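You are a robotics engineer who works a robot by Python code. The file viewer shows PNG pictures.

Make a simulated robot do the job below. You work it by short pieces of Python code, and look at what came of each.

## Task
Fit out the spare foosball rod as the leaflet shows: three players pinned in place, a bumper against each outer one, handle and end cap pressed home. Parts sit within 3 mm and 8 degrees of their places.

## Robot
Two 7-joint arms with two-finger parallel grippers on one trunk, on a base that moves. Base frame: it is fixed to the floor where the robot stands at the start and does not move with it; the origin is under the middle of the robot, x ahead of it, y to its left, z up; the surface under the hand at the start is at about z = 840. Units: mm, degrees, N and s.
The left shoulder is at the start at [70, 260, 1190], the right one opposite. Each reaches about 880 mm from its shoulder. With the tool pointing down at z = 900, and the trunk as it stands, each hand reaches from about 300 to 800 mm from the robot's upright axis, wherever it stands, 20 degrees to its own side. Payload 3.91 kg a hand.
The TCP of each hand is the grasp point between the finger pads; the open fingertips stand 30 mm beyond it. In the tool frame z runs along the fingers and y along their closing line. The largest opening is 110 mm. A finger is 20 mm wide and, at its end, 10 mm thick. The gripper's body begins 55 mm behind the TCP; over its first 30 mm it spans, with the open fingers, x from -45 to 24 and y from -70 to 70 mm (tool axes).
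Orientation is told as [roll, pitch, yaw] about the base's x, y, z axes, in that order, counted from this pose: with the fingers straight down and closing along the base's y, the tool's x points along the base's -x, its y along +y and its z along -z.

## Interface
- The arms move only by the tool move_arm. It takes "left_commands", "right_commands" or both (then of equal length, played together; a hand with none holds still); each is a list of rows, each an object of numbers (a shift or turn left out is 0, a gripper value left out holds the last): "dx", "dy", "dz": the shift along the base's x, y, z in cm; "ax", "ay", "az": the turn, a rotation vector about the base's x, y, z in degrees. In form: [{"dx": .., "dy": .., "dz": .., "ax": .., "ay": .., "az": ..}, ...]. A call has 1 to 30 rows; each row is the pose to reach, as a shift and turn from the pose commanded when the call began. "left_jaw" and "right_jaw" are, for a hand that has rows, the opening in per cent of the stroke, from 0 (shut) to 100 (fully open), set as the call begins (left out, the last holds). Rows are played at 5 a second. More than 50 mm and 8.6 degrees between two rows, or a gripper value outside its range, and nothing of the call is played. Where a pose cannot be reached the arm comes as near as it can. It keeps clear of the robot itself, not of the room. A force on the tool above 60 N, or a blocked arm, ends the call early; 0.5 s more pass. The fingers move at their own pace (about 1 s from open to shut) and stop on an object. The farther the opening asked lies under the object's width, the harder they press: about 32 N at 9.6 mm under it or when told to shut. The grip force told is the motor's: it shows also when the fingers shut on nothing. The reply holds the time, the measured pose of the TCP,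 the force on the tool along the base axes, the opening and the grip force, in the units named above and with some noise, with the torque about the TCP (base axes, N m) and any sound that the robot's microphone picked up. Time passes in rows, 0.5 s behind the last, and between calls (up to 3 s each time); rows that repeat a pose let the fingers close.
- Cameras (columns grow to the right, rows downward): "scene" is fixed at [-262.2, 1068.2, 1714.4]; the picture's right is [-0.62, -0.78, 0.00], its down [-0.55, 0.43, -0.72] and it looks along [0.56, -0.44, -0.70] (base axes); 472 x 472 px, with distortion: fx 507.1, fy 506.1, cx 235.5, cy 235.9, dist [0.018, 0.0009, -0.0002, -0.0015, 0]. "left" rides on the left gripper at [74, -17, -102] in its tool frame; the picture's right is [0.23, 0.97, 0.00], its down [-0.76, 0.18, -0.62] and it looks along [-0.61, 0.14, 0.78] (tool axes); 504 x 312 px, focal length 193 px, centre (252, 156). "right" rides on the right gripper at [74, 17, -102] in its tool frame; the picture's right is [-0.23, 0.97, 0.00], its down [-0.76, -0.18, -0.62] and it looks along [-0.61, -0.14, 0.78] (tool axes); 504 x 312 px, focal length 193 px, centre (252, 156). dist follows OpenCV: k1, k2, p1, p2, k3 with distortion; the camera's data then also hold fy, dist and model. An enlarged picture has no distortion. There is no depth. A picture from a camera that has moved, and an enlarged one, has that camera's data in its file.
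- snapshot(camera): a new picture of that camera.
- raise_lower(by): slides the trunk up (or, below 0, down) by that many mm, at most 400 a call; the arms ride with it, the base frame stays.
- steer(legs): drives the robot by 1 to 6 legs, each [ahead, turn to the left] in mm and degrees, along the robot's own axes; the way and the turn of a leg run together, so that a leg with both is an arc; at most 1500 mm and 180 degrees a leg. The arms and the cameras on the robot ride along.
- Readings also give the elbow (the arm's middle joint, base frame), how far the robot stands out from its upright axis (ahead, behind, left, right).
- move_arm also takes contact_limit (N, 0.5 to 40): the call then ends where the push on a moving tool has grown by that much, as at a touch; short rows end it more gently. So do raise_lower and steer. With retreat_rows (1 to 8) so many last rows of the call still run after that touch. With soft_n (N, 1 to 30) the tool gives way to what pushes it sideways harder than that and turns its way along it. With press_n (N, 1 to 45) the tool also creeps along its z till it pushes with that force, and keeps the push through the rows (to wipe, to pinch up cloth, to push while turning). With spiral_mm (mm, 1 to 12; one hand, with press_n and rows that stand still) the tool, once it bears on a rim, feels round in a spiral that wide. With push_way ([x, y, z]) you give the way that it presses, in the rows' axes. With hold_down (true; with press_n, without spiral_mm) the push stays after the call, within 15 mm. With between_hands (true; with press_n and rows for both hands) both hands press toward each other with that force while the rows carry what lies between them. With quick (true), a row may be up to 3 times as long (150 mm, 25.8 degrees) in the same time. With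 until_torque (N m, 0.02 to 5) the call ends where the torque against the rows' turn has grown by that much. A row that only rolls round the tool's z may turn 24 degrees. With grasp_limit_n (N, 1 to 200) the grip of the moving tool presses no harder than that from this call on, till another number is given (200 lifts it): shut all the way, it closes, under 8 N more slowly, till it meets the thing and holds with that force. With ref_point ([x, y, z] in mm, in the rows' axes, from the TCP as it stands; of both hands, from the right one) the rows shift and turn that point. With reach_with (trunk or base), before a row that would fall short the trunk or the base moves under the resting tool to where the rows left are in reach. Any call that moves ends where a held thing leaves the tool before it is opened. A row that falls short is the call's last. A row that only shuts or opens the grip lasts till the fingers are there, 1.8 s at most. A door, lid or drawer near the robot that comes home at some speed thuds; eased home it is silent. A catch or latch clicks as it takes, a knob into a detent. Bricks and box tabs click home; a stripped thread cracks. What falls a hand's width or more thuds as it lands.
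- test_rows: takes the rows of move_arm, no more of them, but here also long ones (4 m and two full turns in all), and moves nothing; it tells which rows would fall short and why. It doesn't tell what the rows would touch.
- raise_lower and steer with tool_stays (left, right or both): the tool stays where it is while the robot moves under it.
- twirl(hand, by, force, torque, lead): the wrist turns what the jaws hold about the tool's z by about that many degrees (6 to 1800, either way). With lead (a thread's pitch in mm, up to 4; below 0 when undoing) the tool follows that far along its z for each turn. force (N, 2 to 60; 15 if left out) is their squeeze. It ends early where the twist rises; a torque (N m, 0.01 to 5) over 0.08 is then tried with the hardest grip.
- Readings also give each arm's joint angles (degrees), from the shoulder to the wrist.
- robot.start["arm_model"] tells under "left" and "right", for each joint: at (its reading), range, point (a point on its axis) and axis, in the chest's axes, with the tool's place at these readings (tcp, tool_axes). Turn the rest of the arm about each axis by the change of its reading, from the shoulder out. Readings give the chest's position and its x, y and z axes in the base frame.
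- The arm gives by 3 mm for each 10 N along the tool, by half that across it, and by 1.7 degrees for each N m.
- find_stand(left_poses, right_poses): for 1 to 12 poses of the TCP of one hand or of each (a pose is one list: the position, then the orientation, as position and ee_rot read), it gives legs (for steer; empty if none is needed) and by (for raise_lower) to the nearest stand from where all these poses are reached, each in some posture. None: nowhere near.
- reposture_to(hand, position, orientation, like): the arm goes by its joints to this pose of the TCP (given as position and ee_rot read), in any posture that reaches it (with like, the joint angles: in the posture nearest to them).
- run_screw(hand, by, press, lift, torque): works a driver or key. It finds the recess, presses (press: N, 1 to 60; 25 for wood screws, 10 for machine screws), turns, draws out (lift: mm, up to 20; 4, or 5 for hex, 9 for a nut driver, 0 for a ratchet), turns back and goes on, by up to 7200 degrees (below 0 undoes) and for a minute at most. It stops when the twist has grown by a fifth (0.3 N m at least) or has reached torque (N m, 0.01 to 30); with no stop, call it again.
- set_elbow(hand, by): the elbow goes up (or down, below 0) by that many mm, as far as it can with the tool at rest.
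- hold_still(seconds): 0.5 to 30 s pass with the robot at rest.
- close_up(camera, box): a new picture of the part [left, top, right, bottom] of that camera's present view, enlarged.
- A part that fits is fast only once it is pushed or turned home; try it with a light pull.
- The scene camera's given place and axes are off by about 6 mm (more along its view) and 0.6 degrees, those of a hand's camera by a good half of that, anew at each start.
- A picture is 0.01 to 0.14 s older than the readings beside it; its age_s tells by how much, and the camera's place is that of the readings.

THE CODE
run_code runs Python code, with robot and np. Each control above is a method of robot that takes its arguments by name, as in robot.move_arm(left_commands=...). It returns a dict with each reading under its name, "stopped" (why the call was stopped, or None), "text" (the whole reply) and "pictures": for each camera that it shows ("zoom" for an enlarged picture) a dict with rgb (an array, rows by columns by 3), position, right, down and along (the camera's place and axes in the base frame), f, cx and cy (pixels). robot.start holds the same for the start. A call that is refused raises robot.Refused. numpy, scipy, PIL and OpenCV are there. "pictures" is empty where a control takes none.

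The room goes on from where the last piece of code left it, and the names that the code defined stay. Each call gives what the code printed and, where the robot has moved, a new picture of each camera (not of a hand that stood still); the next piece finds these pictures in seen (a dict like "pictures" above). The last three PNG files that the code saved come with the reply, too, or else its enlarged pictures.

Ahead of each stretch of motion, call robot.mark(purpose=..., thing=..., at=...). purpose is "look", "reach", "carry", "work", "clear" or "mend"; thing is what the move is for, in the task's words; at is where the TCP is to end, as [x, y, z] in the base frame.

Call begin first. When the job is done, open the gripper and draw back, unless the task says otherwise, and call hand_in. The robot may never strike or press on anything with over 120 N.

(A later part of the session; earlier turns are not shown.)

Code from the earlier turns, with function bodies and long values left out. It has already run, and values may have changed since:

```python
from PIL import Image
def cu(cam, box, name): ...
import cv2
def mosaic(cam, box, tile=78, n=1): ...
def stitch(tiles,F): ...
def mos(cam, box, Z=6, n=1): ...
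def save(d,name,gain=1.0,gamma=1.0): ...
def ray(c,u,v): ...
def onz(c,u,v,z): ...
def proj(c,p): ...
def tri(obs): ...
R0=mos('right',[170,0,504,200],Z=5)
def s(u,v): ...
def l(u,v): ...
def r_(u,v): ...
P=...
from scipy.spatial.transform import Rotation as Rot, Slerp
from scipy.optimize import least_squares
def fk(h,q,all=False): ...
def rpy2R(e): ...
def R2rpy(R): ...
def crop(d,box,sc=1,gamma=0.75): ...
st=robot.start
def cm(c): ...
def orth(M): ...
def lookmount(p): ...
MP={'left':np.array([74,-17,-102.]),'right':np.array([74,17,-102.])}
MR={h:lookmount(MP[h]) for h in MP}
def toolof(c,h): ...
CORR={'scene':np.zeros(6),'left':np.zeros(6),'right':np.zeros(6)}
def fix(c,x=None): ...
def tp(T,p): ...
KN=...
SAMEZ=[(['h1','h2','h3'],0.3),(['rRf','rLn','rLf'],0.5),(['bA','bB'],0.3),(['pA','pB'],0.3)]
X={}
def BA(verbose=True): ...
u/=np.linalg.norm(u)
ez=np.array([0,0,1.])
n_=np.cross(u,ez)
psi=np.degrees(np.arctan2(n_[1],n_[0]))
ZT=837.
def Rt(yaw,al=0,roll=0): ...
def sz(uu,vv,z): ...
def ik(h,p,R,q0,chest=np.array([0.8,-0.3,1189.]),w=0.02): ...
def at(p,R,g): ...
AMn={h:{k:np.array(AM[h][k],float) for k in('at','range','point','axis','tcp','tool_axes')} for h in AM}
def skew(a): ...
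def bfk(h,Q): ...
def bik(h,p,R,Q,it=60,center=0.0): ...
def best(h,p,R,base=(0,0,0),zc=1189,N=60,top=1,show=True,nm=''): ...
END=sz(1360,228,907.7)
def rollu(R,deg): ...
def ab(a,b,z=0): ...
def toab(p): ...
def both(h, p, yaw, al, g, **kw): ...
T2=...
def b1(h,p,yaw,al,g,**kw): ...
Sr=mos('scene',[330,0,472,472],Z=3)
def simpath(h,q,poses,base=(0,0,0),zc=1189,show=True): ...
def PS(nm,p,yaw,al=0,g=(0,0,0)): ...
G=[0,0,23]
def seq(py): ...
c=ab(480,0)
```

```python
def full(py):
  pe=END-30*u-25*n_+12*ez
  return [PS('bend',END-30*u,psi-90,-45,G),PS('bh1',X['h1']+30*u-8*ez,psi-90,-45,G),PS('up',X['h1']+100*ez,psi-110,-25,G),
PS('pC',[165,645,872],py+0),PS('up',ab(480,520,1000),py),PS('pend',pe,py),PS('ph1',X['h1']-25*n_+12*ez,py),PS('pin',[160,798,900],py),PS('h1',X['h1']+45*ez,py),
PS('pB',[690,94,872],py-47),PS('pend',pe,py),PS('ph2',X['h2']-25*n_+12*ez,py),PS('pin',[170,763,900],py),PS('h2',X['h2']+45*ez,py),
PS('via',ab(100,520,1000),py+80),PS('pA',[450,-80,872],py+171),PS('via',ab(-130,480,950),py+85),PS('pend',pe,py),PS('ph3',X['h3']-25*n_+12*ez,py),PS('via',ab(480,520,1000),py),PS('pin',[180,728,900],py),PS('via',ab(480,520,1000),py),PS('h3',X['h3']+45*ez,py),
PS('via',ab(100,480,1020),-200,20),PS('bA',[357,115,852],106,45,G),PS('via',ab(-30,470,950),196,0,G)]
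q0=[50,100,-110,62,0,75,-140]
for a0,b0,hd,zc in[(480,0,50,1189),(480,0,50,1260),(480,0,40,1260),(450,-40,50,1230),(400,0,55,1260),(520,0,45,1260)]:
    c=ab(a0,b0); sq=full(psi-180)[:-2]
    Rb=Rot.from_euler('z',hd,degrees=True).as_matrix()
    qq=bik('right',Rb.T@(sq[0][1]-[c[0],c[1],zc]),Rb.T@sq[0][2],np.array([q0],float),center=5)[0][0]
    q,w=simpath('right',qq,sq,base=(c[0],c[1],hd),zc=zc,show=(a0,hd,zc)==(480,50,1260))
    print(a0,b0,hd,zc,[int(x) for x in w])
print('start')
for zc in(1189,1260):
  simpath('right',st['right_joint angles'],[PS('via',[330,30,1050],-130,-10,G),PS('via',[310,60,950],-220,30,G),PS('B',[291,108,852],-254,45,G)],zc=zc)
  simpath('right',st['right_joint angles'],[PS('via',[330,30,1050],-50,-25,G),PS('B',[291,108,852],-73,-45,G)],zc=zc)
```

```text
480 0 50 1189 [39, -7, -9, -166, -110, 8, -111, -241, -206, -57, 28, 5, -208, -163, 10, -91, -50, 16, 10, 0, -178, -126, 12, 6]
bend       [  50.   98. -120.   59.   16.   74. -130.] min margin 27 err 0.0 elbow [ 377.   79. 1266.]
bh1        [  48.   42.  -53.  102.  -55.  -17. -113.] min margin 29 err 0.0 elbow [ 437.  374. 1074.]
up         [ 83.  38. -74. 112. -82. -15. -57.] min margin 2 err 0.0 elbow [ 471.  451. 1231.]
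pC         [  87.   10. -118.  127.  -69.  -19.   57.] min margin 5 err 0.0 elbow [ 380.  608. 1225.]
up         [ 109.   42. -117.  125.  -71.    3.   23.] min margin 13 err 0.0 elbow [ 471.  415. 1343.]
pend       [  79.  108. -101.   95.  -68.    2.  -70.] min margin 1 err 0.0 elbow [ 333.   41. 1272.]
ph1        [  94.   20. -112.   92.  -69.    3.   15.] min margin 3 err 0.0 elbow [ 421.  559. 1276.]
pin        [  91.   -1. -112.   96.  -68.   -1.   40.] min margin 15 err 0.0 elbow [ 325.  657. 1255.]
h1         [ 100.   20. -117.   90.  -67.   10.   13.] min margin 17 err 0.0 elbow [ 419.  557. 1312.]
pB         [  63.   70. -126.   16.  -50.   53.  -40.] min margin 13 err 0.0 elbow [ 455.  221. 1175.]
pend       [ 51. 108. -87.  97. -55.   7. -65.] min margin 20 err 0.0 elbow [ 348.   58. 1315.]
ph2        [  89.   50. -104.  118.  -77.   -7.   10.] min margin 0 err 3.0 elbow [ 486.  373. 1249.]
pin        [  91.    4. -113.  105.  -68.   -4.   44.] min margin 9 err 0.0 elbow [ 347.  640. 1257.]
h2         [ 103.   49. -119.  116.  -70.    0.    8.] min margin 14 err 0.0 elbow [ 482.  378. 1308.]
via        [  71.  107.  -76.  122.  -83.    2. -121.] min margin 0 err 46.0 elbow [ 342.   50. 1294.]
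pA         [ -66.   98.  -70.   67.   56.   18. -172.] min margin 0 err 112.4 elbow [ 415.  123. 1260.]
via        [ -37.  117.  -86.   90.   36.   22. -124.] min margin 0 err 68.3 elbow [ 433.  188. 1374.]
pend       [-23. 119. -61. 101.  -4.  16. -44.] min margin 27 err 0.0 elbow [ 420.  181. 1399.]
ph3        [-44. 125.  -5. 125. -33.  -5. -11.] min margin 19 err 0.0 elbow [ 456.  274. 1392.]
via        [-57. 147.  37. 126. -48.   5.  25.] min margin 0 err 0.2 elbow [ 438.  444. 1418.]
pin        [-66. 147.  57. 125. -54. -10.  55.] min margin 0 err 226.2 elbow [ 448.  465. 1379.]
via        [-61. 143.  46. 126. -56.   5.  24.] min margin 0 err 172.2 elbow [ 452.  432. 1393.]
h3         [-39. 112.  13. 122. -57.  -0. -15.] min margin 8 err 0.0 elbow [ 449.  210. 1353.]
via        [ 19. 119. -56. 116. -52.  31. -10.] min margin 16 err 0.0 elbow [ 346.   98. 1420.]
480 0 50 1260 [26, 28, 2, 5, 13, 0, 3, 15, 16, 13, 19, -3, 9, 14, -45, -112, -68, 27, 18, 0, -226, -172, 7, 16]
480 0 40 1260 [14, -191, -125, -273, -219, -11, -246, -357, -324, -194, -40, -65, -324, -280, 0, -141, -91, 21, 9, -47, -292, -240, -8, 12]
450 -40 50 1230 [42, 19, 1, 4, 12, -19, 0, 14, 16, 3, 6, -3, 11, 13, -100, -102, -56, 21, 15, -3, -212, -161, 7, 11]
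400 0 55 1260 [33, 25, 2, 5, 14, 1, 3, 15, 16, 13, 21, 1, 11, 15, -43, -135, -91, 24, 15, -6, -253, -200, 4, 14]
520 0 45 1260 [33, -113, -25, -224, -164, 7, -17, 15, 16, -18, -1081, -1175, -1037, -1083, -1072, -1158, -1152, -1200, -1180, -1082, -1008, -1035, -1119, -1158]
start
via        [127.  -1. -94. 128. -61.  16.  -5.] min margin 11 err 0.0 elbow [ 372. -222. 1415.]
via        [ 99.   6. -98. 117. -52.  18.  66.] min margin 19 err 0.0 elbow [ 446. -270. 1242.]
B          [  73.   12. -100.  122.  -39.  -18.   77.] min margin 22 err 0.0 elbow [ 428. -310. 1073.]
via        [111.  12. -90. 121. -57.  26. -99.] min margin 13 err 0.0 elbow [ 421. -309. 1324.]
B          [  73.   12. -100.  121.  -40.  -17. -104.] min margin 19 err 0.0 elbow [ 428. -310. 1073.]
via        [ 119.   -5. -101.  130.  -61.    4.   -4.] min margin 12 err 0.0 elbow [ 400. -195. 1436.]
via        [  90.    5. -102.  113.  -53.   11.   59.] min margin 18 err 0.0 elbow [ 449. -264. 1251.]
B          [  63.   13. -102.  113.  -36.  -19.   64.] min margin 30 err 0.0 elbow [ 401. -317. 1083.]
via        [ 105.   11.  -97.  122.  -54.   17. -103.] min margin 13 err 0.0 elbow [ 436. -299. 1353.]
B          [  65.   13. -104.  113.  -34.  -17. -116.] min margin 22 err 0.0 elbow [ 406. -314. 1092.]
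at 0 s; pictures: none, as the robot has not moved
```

```python
from scipy.interpolate import CubicSpline, PchipInterpolator
CMD={'left':(np.array([333.5,455,1168.]),rpy2R([0,0,0])),'right':(np.array([316.6,14,1250.5]),rpy2R([0,0,-0.1]))}
LOG=[]; LAST=[st]
def angd(A,B): return np.degrees(np.linalg.norm(Rot.from_matrix(A@B.T).as_rotvec()))
def path(start,wps,step=42,astep=7.8,ease=True,blend=True):
    W=[start]+[(np.array(w[-2],float),w[-1]) for w in wps]
    seg=[max(np.linalg.norm(W[i+1][0]-W[i][0])/step,angd(W[i+1][1],W[i][1])/astep,1e-3) for i in range(len(W)-1)]
    T=np.r_[0,np.cumsum(seg)]; tt=np.linspace(0,T[-1],800)
    pp=np.stack([np.interp(tt,T,[w[0][k] for w in W]) for k in range(3)],1)
    qq=Slerp(T,Rot.from_matrix([w[1] for w in W]))(tt).as_quat()
    for i in range(1,len(qq)):
        if qq[i]@qq[i-1]<0: qq[i]*=-1
    if blend and len(W)>2:
        from scipy.ndimage import uniform_filter1d
        w=int(min(2.5,min(seg)*1.0)/T[-1]*800)//2*2+1
        def sm(a):
            e=np.vstack([2*a[0]-a[w:0:-1],a,2*a[-1]-a[-2:-w-2:-1]]); return uniform_filter1d(e,w,axis=0)[w:-w]
        if 1<w<790: pp=sm(pp); qq=sm(qq)
    Rs=Rot.from_quat(qq)
    ds=np.maximum(np.linalg.norm(np.diff(pp,axis=0),axis=1)/step,np.degrees((Rs[1:]*Rs[:-1].inv()).magnitude())/astep)
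    Sx=np.r_[0,np.cumsum(ds)]; tot=Sx[-1]
    if ease and tot>1.5:
        N=int(np.ceil(tot+1.0)); v=np.ones(N); v[0]=0.6; v[-1]=0.4
    else: N=max(1,int(np.ceil(tot))); v=np.ones(N)
    ss=np.cumsum(v)/v.sum()*tot; ti=np.interp(ss,Sx,np.arange(800)); ti[-1]=799
    P_=np.stack([np.interp(ti,np.arange(800),pp[:,k]) for k in range(3)],1); R_=Slerp(np.arange(800),Rs)(ti).as_matrix()
    out=list(zip(P_,R_)); out[-1]=W[-1]; return out
def rows(start,pl):
    out=[]
    for p,R in pl:
        d=(p-start[0])/10; a=np.degrees(Rot.from_matrix(R@start[1].T).as_rotvec())
        out.append(dict(dx=float(d[0]),dy=float(d[1]),dz=float(d[2]),ax=float(a[0]),ay=float(a[1]),az=float(a[2])))
    return out
def meas(r,h): return np.array(r[h+'_position']),rpy2R(r[h+'_ee_rot'])
def rep(r,h):
    p,R=meas(r,h); F=np.array(r[h+'_ft_force']); c=CMD[h]
    print(f"t {r['t']} stop={r['stopped']} pos(ab) {toab(p)} err(ab) {toab(p-c[0])} rot err {np.degrees(Rot.from_matrix(R@c[1].T).as_rotvec())} F(ab) {toab(F)} Tq(ab) {toab(r[h+'_ft_torque'])} open {r[h+'_opening']} grip {r[h+'_grasp_force']}\n  q {np.round(r[h+'_joint angles'])} elbow {r[h+'_elbow']} chest {r['chest position']}")
    for ln in r['text'].split('\n'):
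        if ln.split(':')[0] not in st and not ln.startswith('at '): print('  >',ln)
def test(h,wps,**kw):
    pl=path(CMD[h],wps,**kw); print(len(pl),'rows:',robot.test_rows(**{h+'_commands':rows(CMD[h],pl[:30])})['text'])
def play(h,pl,jaw=None,quiet=False,**kw):
    a={h+'_commands':rows(CMD[h],pl)}
    if jaw is not None: a[h+'_jaw']=jaw/1.1
    r=robot.move_arm(**a,**kw); CMD[h]=pl[-1]; LAST[0]=r
    if r['pictures'].get(h): LOG.append((h,pl[-1],meas(r,h),toolof(r['pictures'][h],h)))
    if not quiet or r['stopped']: rep(r,h)
    if r['stopped'] or any(k in kw for k in('press_n','soft_n')): CMD[h]=meas(r,h)
    return r
def go(h,wps,jaw=None,step=42,astep=7.8,ease=True,hold=0,**kw):
    pl=path(CMD[h],wps,step,astep,ease); pl+=[pl[-1]]*hold
    assert len(pl)<=30,len(pl)
    return play(h,pl,jaw,**kw)
def mark(pu,th,p): robot.mark(purpose=pu,thing=th,at=[float(x) for x in p])
gB=np.array([X['bB'][0],X['bB'][1],ZT+15])
RB=Rt(psi+90,45)
w1=[PS('v',[335,40,1060],-135,-5,G)]
w2=[PS('v',[322,45,975],-205,28,G),('pre',at(gB,RB,[0,0,23+50]),RB)]
pl=path(CMD['right'],w1+w2); print(len(pl))
test('right',w1+w2,step=100,astep=15)
simpath('right',st['right_joint angles'],w1+w2)
```

```text
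35
19 rows: right hand would fall short: row 14, 15, 16, 17, 18, 19 (row 14: the arm would meet the robot's body; short by 7.0 mm and 131.0 degrees; another posture of the arm reaches the last pose; with reach_with the robot looks for a place from which the rows are in reach)
v          [129.  -4. -95. 121. -62.  24.  -5.] min margin 11 err 0.0 elbow [ 365. -205. 1421.]
v          [104.   4. -99. 111. -56.  30.  50.] min margin 19 err 0.0 elbow [ 439. -256. 1279.]
pre        [ 77.  18. -98. 127. -42. -14.  81.] min margin 17 err 0.0 elbow [ 430. -346. 1105.]
at 0 s; pictures: scene
```

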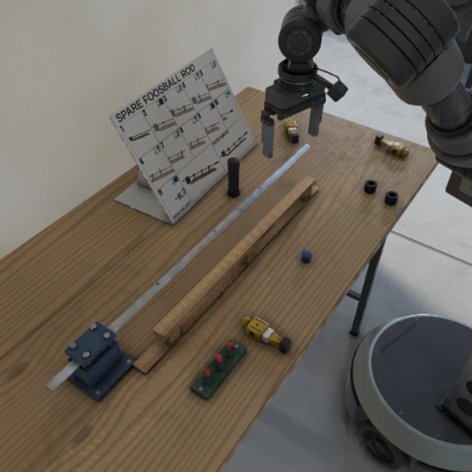

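```python
def rows(start,pl):
    out=[]; prev=np.zeros(3)
    for p,R in pl:
        d=(p-start[0])/10; a=np.degrees(Rot.from_matrix(R@start[1].T).as_rotvec()); m=np.linalg.norm(a)
        if m>1e-6:
            a2=a*(m-360)/m
            if np.linalg.norm(a2-prev)<np.linalg.norm(a-prev): a=a2
        prev=a
        out.append(dict(dx=float(d[0]),dy=float(d[1]),dz=float(d[2]),ax=float(a[0]),ay=float(a[1]),az=float(a[2])))
    return out
def test(h,wps,**kw):
    pl=path(CMD[h],wps,**kw); r=robot.test_rows(**{h+'_commands':rows(CMD[h],pl[:30])}); print(len(pl),'rows:',r['text'])
test('right',w1+w2+[('g',at(gB,RB,G),RB)],step=100,astep=15)
```

```text
19 rows: every row is in reach
at 0 s; pictures: scene
```

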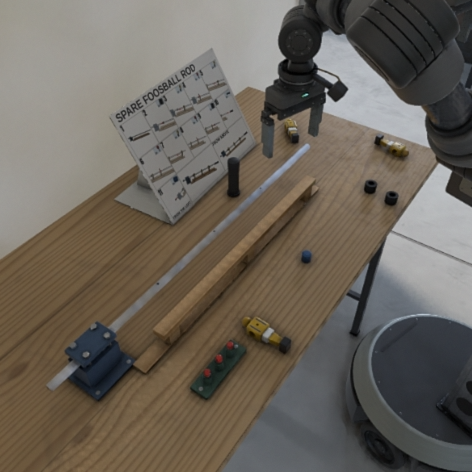

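```python
mark('reach','first bumper',at(gB,RB,G))
w1=[PS('v',[330,42,1015],-170,10,G)]
r=go('right',w1,jaw=50,astep=8.2)
R1=mos('right',[0,0,504,200],Z=4); R1['cam']='right'; save(R1,'a.png',gamma=0.8)
print(LOG[-1][3][0],LOG[-1][2][0],LOG[-1][1][0])
```

```text
t 4.8 stop=None pos(ab) [ -54.2   331.54 1037.9 ] err(ab) [ 0.31 -0.67  0.25] rot err [ 0.13 -0.18 -0.02] F(ab) [0.05 0.54 0.2 ] Tq(ab) [ 0.   -0.01  0.03] open 50.4 grip 0.0
  q [117.  -6. -96. 112. -68.  30.  22.] elbow [404.5, -189.0, 1357.1] chest [0.8, -0.2, 1189.2]
  > right joints allow a turn about the tool's z of: [150.0, -200.0]
Traceback (most recent call last):
  File "code19", line 6, in <module>
    print(LOG[-1][3][0],LOG[-1][2][0],LOG[-1][1][0])
          ~~~^^^^
IndexError: list index out of range
at 5 s; pictures: scene, right
```

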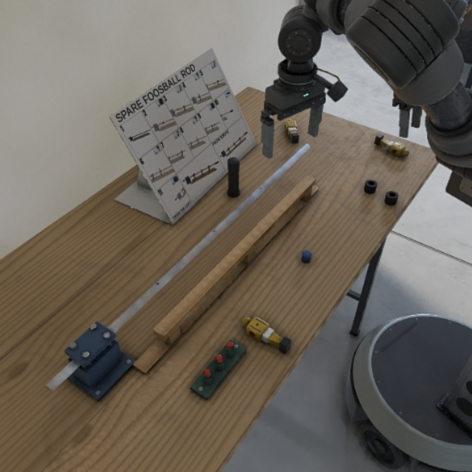

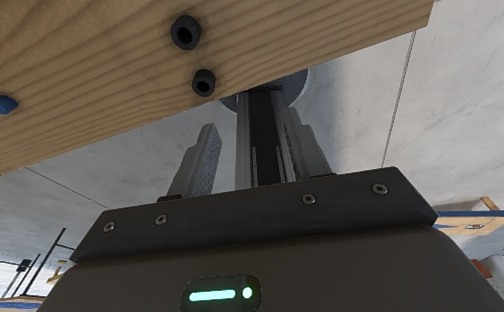

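```python
print(r['pictures'].keys(), r['text'])
T=toolof(R1,'right'); print(T[0],R2rpy(T[1]),meas(r,'right')[0],R2rpy(meas(r,'right')[1]),CMD['right'][0],R2rpy(CMD['right'][1]))
for n in('bA','bB','cap'): print(n,proj(fix(R1),X[n]))
save(R1,'a.png',gamma=0.7)
```

```text
dict_keys([]) t: 4.8
left_position: [332.9, 455.3, 1168.2]
left_ee_rot: [0.0, 0.0, -0.1]
left_ft_force: [0.4, 0.7, 0.5]
left_ft_torque: [0.02, 0.03, -0.01]
left_opening: 110.0
left_grasp_force: 0.1
left_joint angles: [1.8, 133.4, 11.8, 126.2, -69.6, 41.3, 137.9]
left_elbow: [94.2, 531.9, 1459.7]
right_position: [333.2, 42.8, 1037.9]
right_ee_rot: [-0.1, -9.8, -170.0]
right_ft_force: [0.5, 0.2, 0.2]
right_ft_torque: [-0.01, 0.0, 0.03]
right_opening: 50.4
right_grasp_force: 0.0
right_joint angles: [116.7, -6.1, -96.1, 111.6, -67.5, 30.4, 21.6]
right_elbow: [404.5, -189.0, 1357.1]
right joints allow a turn about the tool's z of: [150.0, -200.0]
trunk travel left (down, up): [-700.0, 240.0]
robot x, y, heading: [1.5, 3.6, 0.1]
stands out: [485.0, 284.0, 614.0, 323.0]
chest position: [0.8, -0.2, 1189.2]
chest axes: [[1.0, 0.0, -0.0001], [0.0, 1.0, -0.0003], [0.0001, 0.0003, 1.0]]
[ 335.22   44.18 1039.11] [  -0.03   -9.88 -170.37] [ 333.2   42.8 1037.9] [  -0.1   -9.8 -170. ] [ 333.93   42.69 1037.65] [   0.  -10. -170.]
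bA [741.69 134.12]
bB [817.05 340.84]
cap [ -3.75 430.8 ]
at 5 s; pictures: none, as the robot has not moved
```

View /workdir/runs/start0/a.png

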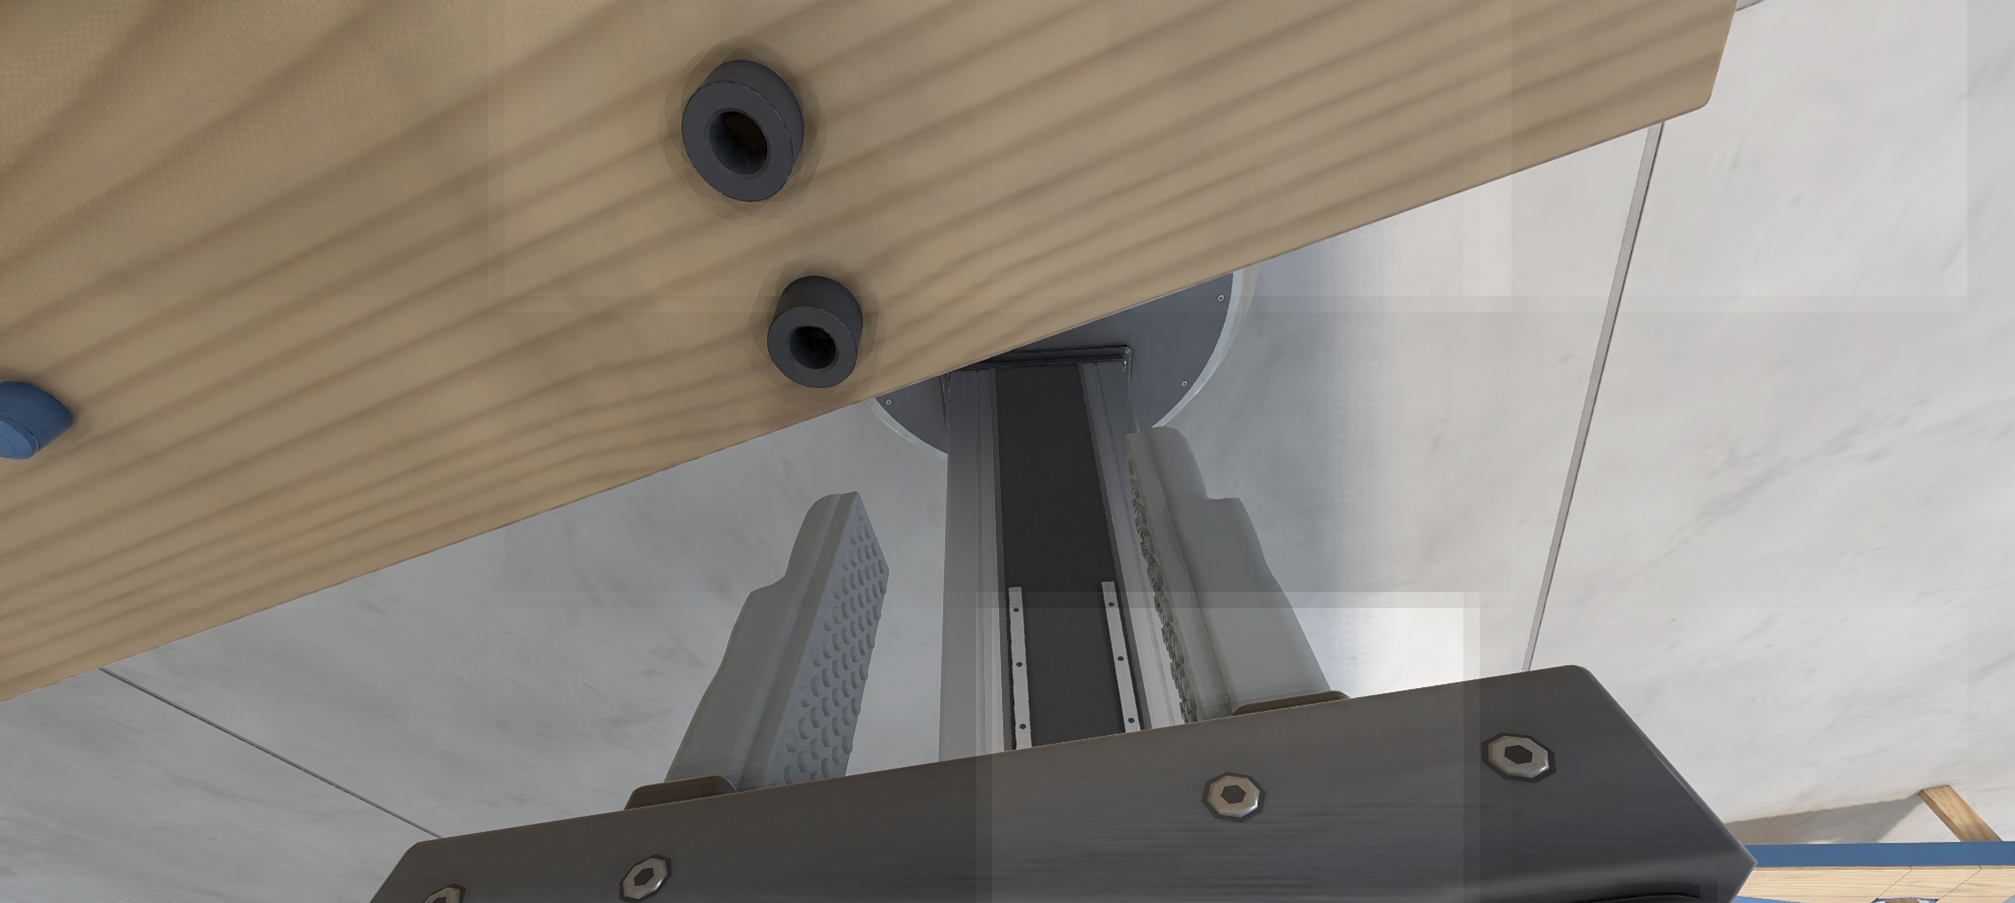

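```python
def play(h,pl,jaw=None,quiet=False,**kw):
    a={h+'_commands':rows(CMD[h],pl)}
    if jaw is not None: a[h+'_jaw']=jaw/1.1
    r=robot.move_arm(**a,**kw); CMD[h]=pl[-1]; LAST[0]=r
    T=toolof(robot.snapshot(camera=h)['pictures'][h],h); r['T']=T
    LOG.append((h,pl[-1],meas(r,h),T))
    if not quiet or r['stopped']: rep(r,h)
    if r['stopped'] or any(k in kw for k in('press_n','soft_n')): CMD[h]=T
    return r
def rep(r,h):
    p,R=r['T']; F=np.array(r[h+'_ft_force']); c=CMD[h]
    print(f"t {r['t']} stop={r['stopped']} pos(ab) {toab(p)} err(ab) {toab(p-c[0])} rot err(ab) {toab(np.degrees(Rot.from_matrix(R@c[1].T).as_rotvec()))} cam-read {p-meas(r,h)[0]}\n  F(ab) {toab(F)} Tq(ab) {toab(r[h+'_ft_torque'])} open {r[h+'_opening']} grip {r[h+'_grasp_force']} q {np.round(r[h+'_joint angles'])} elbow {np.round(r[h+'_elbow'])} chest {r['chest position']}")
    for ln in r['text'].split('\n'):
        if ln.split(':')[0] not in st and not ln.startswith('at ') and 'joints allow' not in ln: print('  >',ln)
def BA(verbose=True,names_show=None):
    names=list(P); views=[]
    for n in names:
        for c,_,_ in P[n]:
            if c['cam']!='scene' and not any(c is v for v in views): views.append(c)
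    x0=np.concatenate([CORR[c] for c in CORR]+[X[n] if n in X else tri([(fix(c),a,b) for c,a,b in P[n]])[0] for n in names]+[np.zeros(6*len(views))])
    o=18+3*len(names); vi={id(v):i for i,v in enumerate(views)}
    def f(x,show=False):
        cr={c:x[6*i:6*i+6] for i,c in enumerate(CORR)}; pts={n:x[18+3*i:21+3*i] for i,n in enumerate(names)}
        cache={};c2={}
        def fc(c):
            if id(c) not in cache:
                cache[id(c)]=fix(c,cr[c['cam']]+(x[o+6*vi[id(c)]:o+6*vi[id(c)]+6] if id(c) in vi else 0))
            return cache[id(c)]
        res=[cr['scene']/[5,5,9,.5,.5,.5],cr['left']/[2.5,2.5,4,.3,.3,.3],cr['right']/[2.5,2.5,4,.3,.3,.3],x[o:]/np.tile([.35,.35,.35,.1,.1,.1],len(views))]
        for n in names:
            for c,a,b in P[n]:
                cc=fc(c); e=proj(cc,pts[n])-[a,b]; dist=np.linalg.norm(pts[n]-cc['position'])
                sg=np.hypot(1.0,0.2*c['f']/dist); res.append(e/sg)
                if show and np.linalg.norm(e/sg)>2: print('  big',n,c['cam'],e)
        for c,p,uv,sg in KN:
            if id(c) not in c2: c2[id(c)]=fix(c,cr[c['cam']])
            e=proj(c2[id(c)],p)-uv; res.append(e/sg)
            if show and np.linalg.norm(e/sg)>2: print('  kn',c['cam'],e)
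        for ns,sg in SAMEZ:
            z=np.array([pts[n][2] for n in ns]); res.append((z-z.mean())/sg)
        return np.concatenate(res)
    so=least_squares(f,x0,loss='soft_l1',f_scale=2,max_nfev=15)
    f(so.x,verbose)
    for i,c in enumerate(CORR): CORR[c]=so.x[6*i:6*i+6]
    for i,n in enumerate(names): X[n]=so.x[18+3*i:21+3*i]
    for v in views: v['dx']=so.x[o+6*vi[id(v)]:o+6*vi[id(v)]+6]
    if verbose:
        print(round(so.cost,1),CORR)
        for n in (names_show or names): print(n,X[n],toab(X[n]))
P['bA'].append((R1,738,142)); P['bB'].append((R1,813,347))
T=toolof(R1,'right')
KN+=[(R1,tp(T,[10,-25.2,30]),(857,491),3),(R1,tp(T,[-10,-25.2,30]),(889,572),3),(R1,tp(T,[10,25.2,30]),(1127,434),3)]
BA(names_show=['bA','bB','h1','h3'])
CMD['right']=(CMD['right'][0]+[1.1,1.4,1.3],Rot.from_euler('z',-0.2,degrees=True).as_matrix()@CMD['right'][1])
gB=np.array([X['bB'][0],X['bB'][1],X['bB'][2]-10])
r=go('right',[PS('v',[312,62,945],-222,33,G),('pre',at(gB,RB,[0,0,23+45]),RB)])
R2=mos('right',[130,40,380,200],Z=4); R2['cam']='right'; save(R2,'a.png',gamma=0.7); print(proj(fix(R2),X['bB']),proj(fix(R2),X['bA']))
```

```text
19.9 {'scene': array([ 1.4 ,  3.37,  9.33,  0.05,  0.01, -0.17]), 'left': array([-0.9 , -0.45,  3.73, -0.  , -0.2 ,  0.1 ]), 'right': array([ 1.9 ,  0.04,  1.62,  0.18, -0.12, -0.06])}
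bA [355.83 115.27 863.35] [  8.78 373.93 863.35]
bB [290.21 108.78 863.4 ] [ 21.31 309.2  863.4 ]
h1 [365.31 770.59 916.5 ] [634.07 570.28 916.5 ]
h3 [473.43 406.33 916.69] [254.09 569.81 916.69]
t 8.0 stop=None pos(ab) [-27.21 308.8  900.79] err(ab) [-0.44 -0.39 -0.69] rot err(ab) [ 0.01 -0.14  0.02] cam-read [ 0.1   0.37 -0.11]
  F(ab) [ 0.24 -0.45  0.  ] Tq(ab) [-0.03 -0.04  0.  ] open 50.4 grip 0.1 q [ 75.  17. -95. 127. -44. -15.  80.] elbow [ 428. -342. 1093.] chest [0.1, 1.3, 1188.7]
[487.64 311.55] [200.22 352.79]
at 8 s; pictures: scene, right, a.png
```

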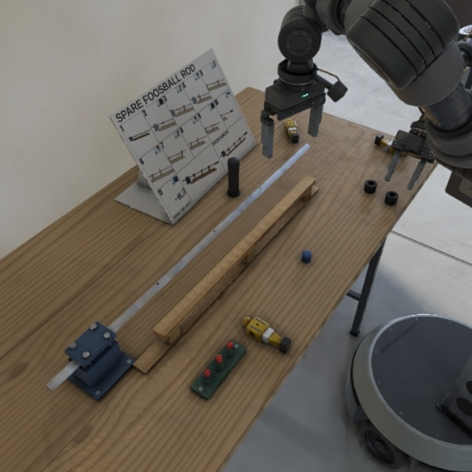

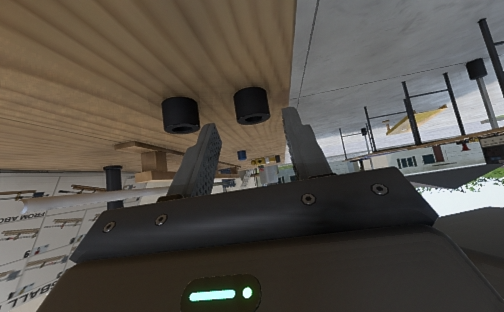

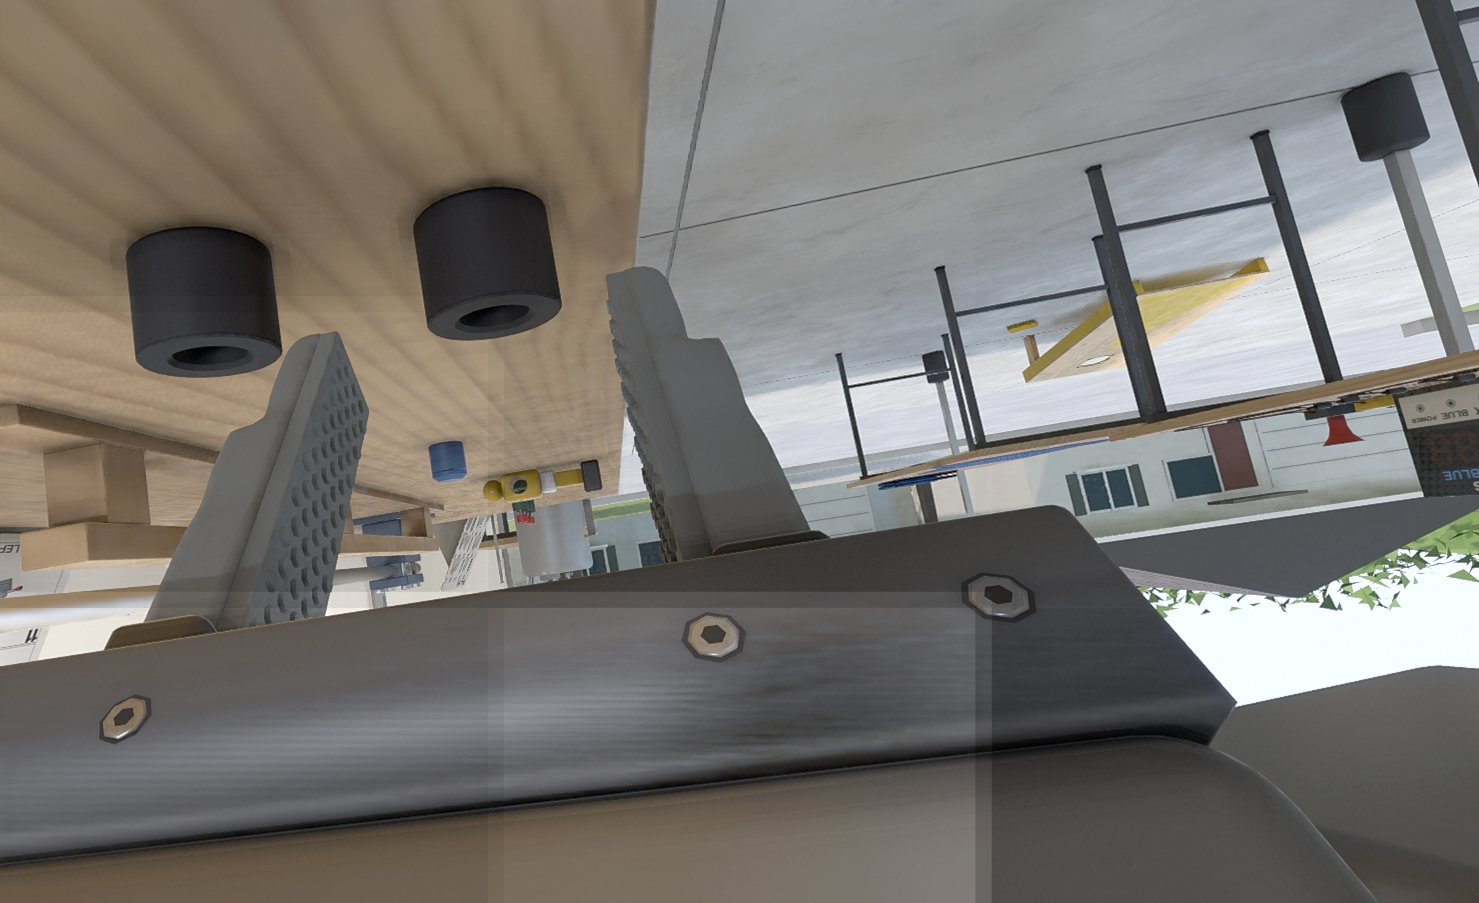

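```python
P['bA'].append((R2,210,356)); P['bB'].append((R2,495,317))
BA(names_show=['bA','bB','h1','h2','h3','cap','pA','pB'])
def fx(c): return fix(c,CORR[c['cam']]+c.get('dx',0))
def circ(cen,ax,rad,N=60):
    ax=np.array(ax,float); ax/=np.linalg.norm(ax); e1=np.cross(ax,[0.3,0.5,0.81]); e1/=np.linalg.norm(e1); e2=np.cross(ax,e1)
    t=np.linspace(0,2*np.pi,N); return np.array(cen)+rad*(np.outer(np.cos(t),e1)+np.outer(np.sin(t),e2))
def over(c,curves,box=None,sc=2,gamma=0.7,name=None,dots=True):
    cc=fx(c); H,W=c['rgb'].shape[:2]
    if box is None:
        al=np.vstack([proj(cc,k) for k in curves]); box=[int(max(0,al[:,0].min()-40)),int(max(0,al[:,1].min()-40)),int(min(W,al[:,0].max()+40)),int(min(H,al[:,1].max()+40))]
    im=np.ascontiguousarray(crop(c,box,sc,gamma))
    for k in curves:
        for q in (proj(cc,np.atleast_2d(k))-box[:2]+0.5)*sc-0.5: cv2.circle(im,(int(q[0]*16),int(q[1]*16)),16,(255,0,0),-1,cv2.LINE_AA,4)
    if name: Image.fromarray(im).save(name); print('box',box,'sc',sc)
    return im
cv=[]
for b in('bA','bB'): cv+=[circ(X[b],ez,17),circ(X[b],ez,8.6),circ(X[b]-24*ez,ez,17)]
over(R2,cv,name='a.png',sc=3)
```

```text
kn scene [-2.8 -1.5]
23.7 {'scene': array([ 0.24,  3.15, 10.88,  0.05,  0.1 , -0.21]), 'left': array([-0.8 , -0.23,  3.52,  0.07, -0.23,  0.1 ]), 'right': array([ 1.76,  0.07,  1.4 ,  0.16, -0.11, -0.1 ])}
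bA [355.06 115.49 864.18] [  9.21 373.25 864.18]
bB [289.62 108.97 864.42] [ 21.66 308.68 864.42]
h1 [364.72 770.01 917.04] [633.68 569.55 917.04]
h2 [418.62 588.16 917.09] [444.01 569.24 917.09]
h3 [472.58 406.27 917.25] [254.29 568.97 917.25]
cap [275.04 430.51 860.77] [333.96 386.59 860.77]
pA [422.21 -82.42 865.25] [-199.64  381.05  865.25]
pB [708.33  81.87 865.17] [-123.96  702.19  865.17]
box [76, 141, 607, 417] sc 3
at 8 s; pictures: a.png
```

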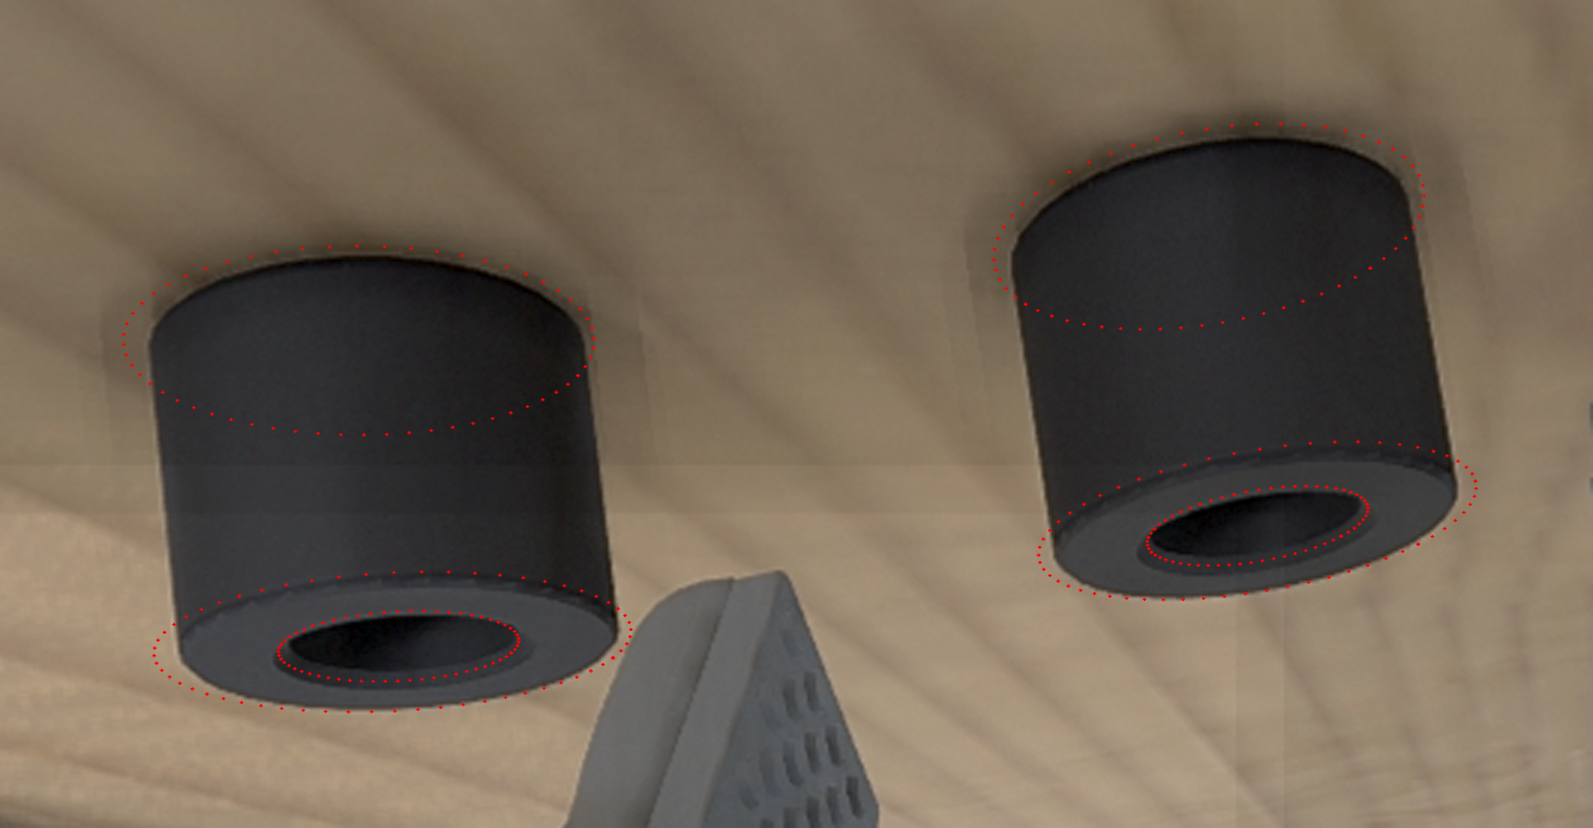

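```python
ZT=840.
gB=np.array([X['bB'][0]+0.2,X['bB'][1],ZT+15.3])
r=go('right',[('g',at(gB,RB,G),RB)],step=18)
def grip(h,jaw=0,**kw): return play(h,[CMD[h]],jaw=jaw,**kw)
r=grip('right')
R3=mos('right',[170,70,330,200],Z=6); R3['cam']='right'
over(R3,[circ(X['bB'],ez,15.8),circ(X['bB']-24*ez,ez,15.8)],name='a.png',sc=3)
```

```text
t 9.2 stop=None pos(ab) [  7.56 308.75 870.91] err(ab) [ 2.22 -0.12 -0.65] rot err(ab) [-0.15 -0.11  0.08] cam-read [-0.08  2.47  1.31]
  F(ab) [ 0.22 -0.04  0.2 ] Tq(ab) [0.03 0.03 0.03] open 50.4 grip 0.0 q [ 71.  12. -97. 122. -43. -18.  77.] elbow [ 427. -310. 1063.] chest [0.1, 1.2, 1188.7]
t 10.2 stop=None pos(ab) [  7.59 308.97 870.87] err(ab) [ 2.25  0.1  -0.69] rot err(ab) [-0.17 -0.13  0.08] cam-read [-0.08  2.37  1.27]
  F(ab) [-0.9  -0.48  0.  ] Tq(ab) [ 0.01  0.01 -0.01] open 31.0 grip 32.2 q [ 71.  12. -97. 122. -43. -18.  77.] elbow [ 424. -311. 1061.] chest [0.0, 1.2, 1188.7]
  > left_mean force: [0.0, 0.24, 0.12]
  > right_mean force: [-0.05, 0.05, 0.1]
box [295, 161, 661, 513] sc 3
at 10 s; pictures: scene, right, a.png
```

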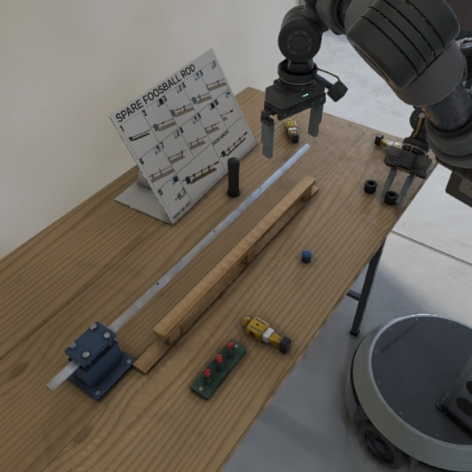

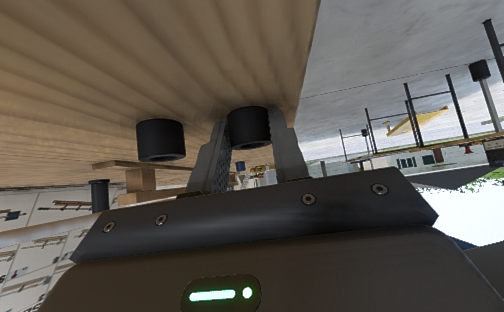

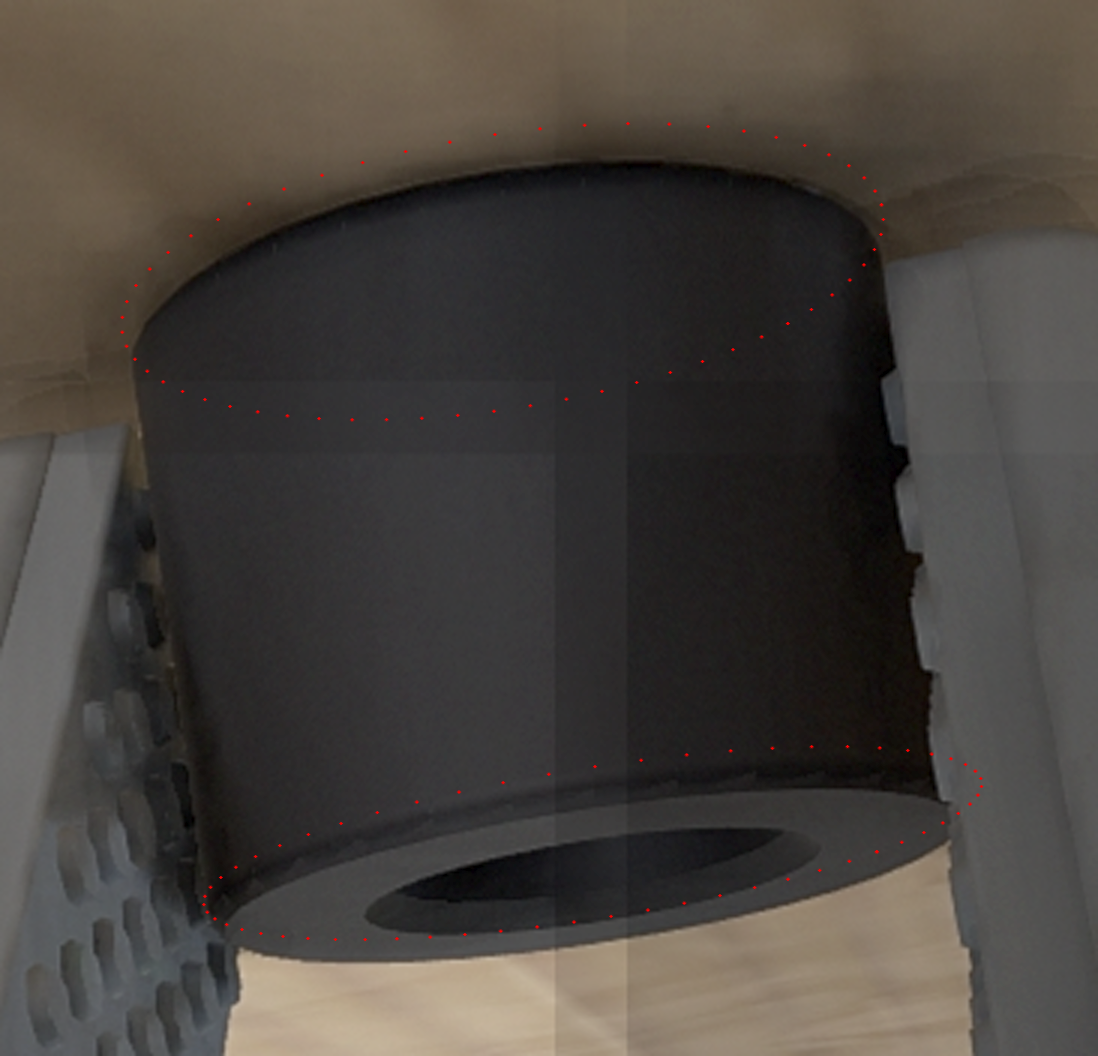

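```python
R3=mos('right',[110,70,330,200],Z=6); R3['cam']='right'
cv=[]
for b in('bA','bB'): cv+=[circ(X[b],ez,15.6),circ(X[b],ez,9.2),circ(X[b]-24*ez,ez,15.6)]
a=over(R3,cv,sc=1.5,box=[0,100,1100,600]); b=over(R2,cv,sc=2.25,box=[0,100,733,433])
w=min(a.shape[1],b.shape[1]); Image.fromarray(np.vstack([a[:,:w],b[:,:w]])).save('a.png'); print(R2['dx'],R1['dx'],R0['dx'])
for h,c,m,T in LOG: print(toab(m[0]-c[0]),toab(T[0]-c[0]),toab(np.degrees(Rot.from_matrix(m[1]@c[1].T).as_rotvec())),toab(np.degrees(Rot.from_matrix(T[1]@c[1].T).as_rotvec())))
print(toab(fk('right',r['right_joint angles'])[0]+r['chest position']-CMD['right'][0]))
```

```text
[-0.41 -0.07 -0.12  0.02 -0.11 -0.03] [ 0.05  0.15  0.1  -0.07  0.03 -0.01] [ 0.21 -0.07  0.02  0.07  0.02  0.02]
[-0.76 -0.6  -0.58] [-0.44 -0.39 -0.69] [-0.14 -0.1   0.25] [ 0.01 -0.14  0.02]
[-0.17 -0.75 -1.96] [ 2.22 -0.12 -0.65] [-0.21 -0.2   0.18] [-0.15 -0.11  0.08]
[-0.04 -0.5  -1.96] [ 2.25  0.1  -0.69] [-0.21 -0.2   0.18] [-0.17 -0.13  0.08]
[ 1.46 -0.02 -1.36]
at 10 s; pictures: a.png
```

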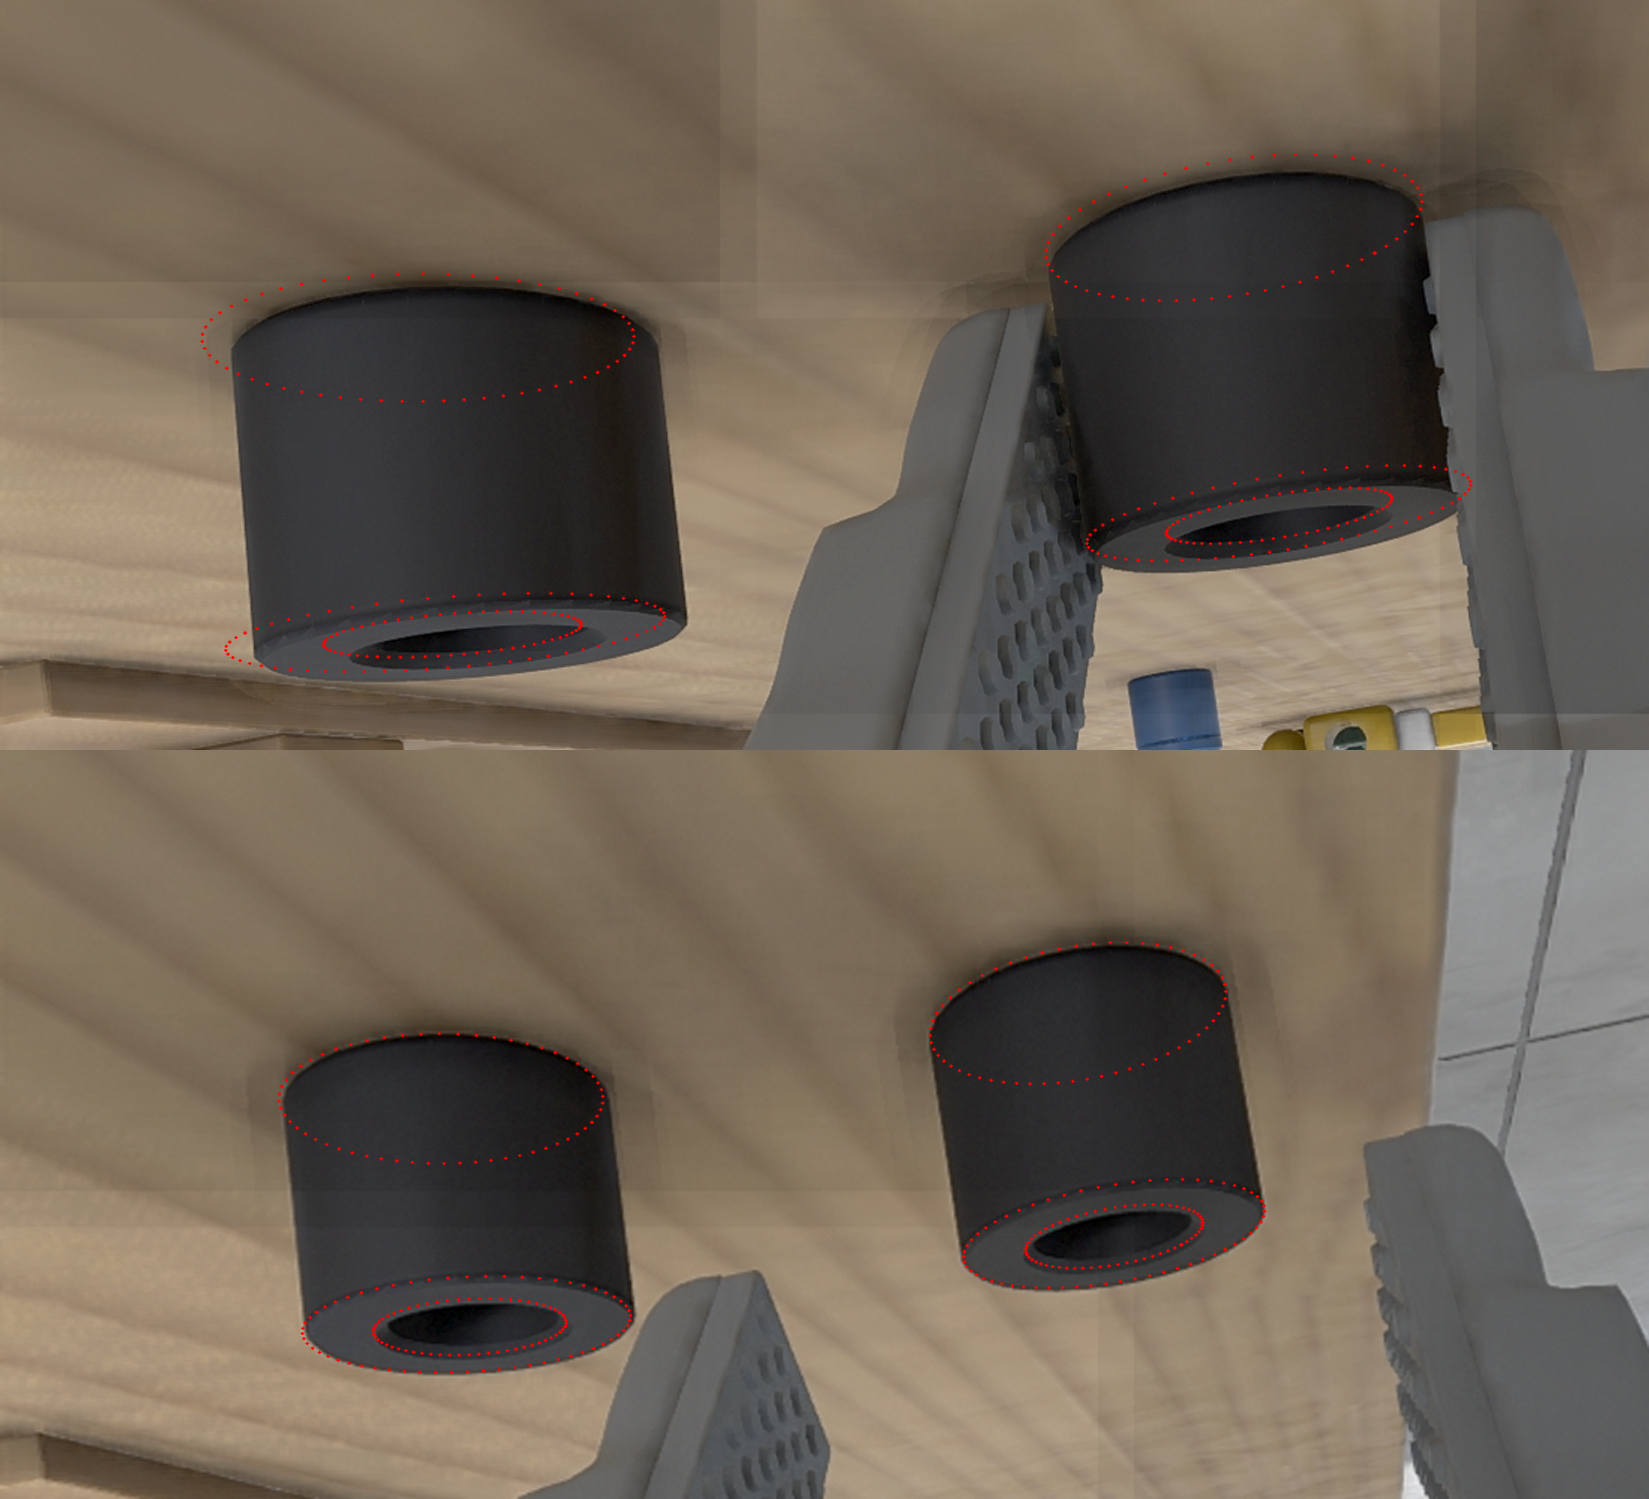

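```python
for q in [(1095,167),(1260,133),(940,268),(1100,238),(1378,85),(840,355)]: print(toab(onz(fx(R2),*q,0)))
def fused(i=-1,w=0.25):
    h,c,m,T=LOG[i]
    rv=w*(Rot.from_matrix(m[1]@c[1].T).as_rotvec()+Rot.from_matrix(T[1]@c[1].T).as_rotvec())
    return c[0]+w*(m[0]-c[0])+w*(T[0]-c[0]),Rot.from_rotvec(rv).as_matrix()@c[1]
def setpose(c,h,T):
    M=T[1]@MR[h]; c.update(position=T[0]+T[1]@MP[h],right=M[:,0],down=M[:,1],along=M[:,2],cam=h,T=T); return c
def view(h,box,Z=6,w=0.25,n=1): return setpose(mos(h,box,Z=Z,n=n),h,fused(w=w))
setpose(R3,'right',fused()); setpose(R2,'right',fused(0))
P['bA'].append((R3,478/1.5,100+645/1.5)); 
BA(names_show=['bA','bB','h1','h2','h3','cap','pA','pB'])
T=R3['T']; print('in hand',T[1].T@(X['bB']-T[0]),T[1].T@ez)
o,d=ray(fx(R3),852,453.5); print('ray',T[1].T@(o+d*((X['bB']-o)@d)-T[0]))
```

```text
[ 2404.1  -1360.62    -0.  ]
[ 2410.18 -1822.67     0.  ]
[ 3202.51 -1217.92     0.  ]
[ 3228.6  -1841.65     0.  ]
[ 2229.19 -1981.62     0.  ]
[ 4686.89 -1227.02     0.  ]
  kn scene [-2.91 -1.43]
24.9 {'scene': array([-0.22,  3.4 , 11.91,  0.07,  0.14, -0.22]), 'left': array([-0.74, -0.15,  3.38,  0.09, -0.24,  0.1 ]), 'right': array([ 1.67,  0.02,  1.28,  0.13, -0.1 , -0.11])}
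bA [354.82 115.61 864.73] [  9.39 373.06 864.73]
bB [289.49 109.04 864.94] [ 21.77 308.58 864.94]
h1 [364.52 769.66 917.41] [633.39 569.26 917.41]
h2 [418.37 587.97 917.46] [443.89 568.95 917.46]
h3 [472.28 406.22 917.64] [254.32 568.67 917.64]
cap [274.9  430.45 861.26] [333.95 386.44 861.26]
pA [421.89 -82.14 865.91] [-199.27  380.83  865.91]
pB [707.67  82.03 865.84] [-123.62  701.6   865.84]
in hand [-7.03  0.19 15.43] [-0.71 -0.   -0.71]
ray [-7.1  -0.54 15.27]
at 10 s; pictures: none, as the robot has not moved
```

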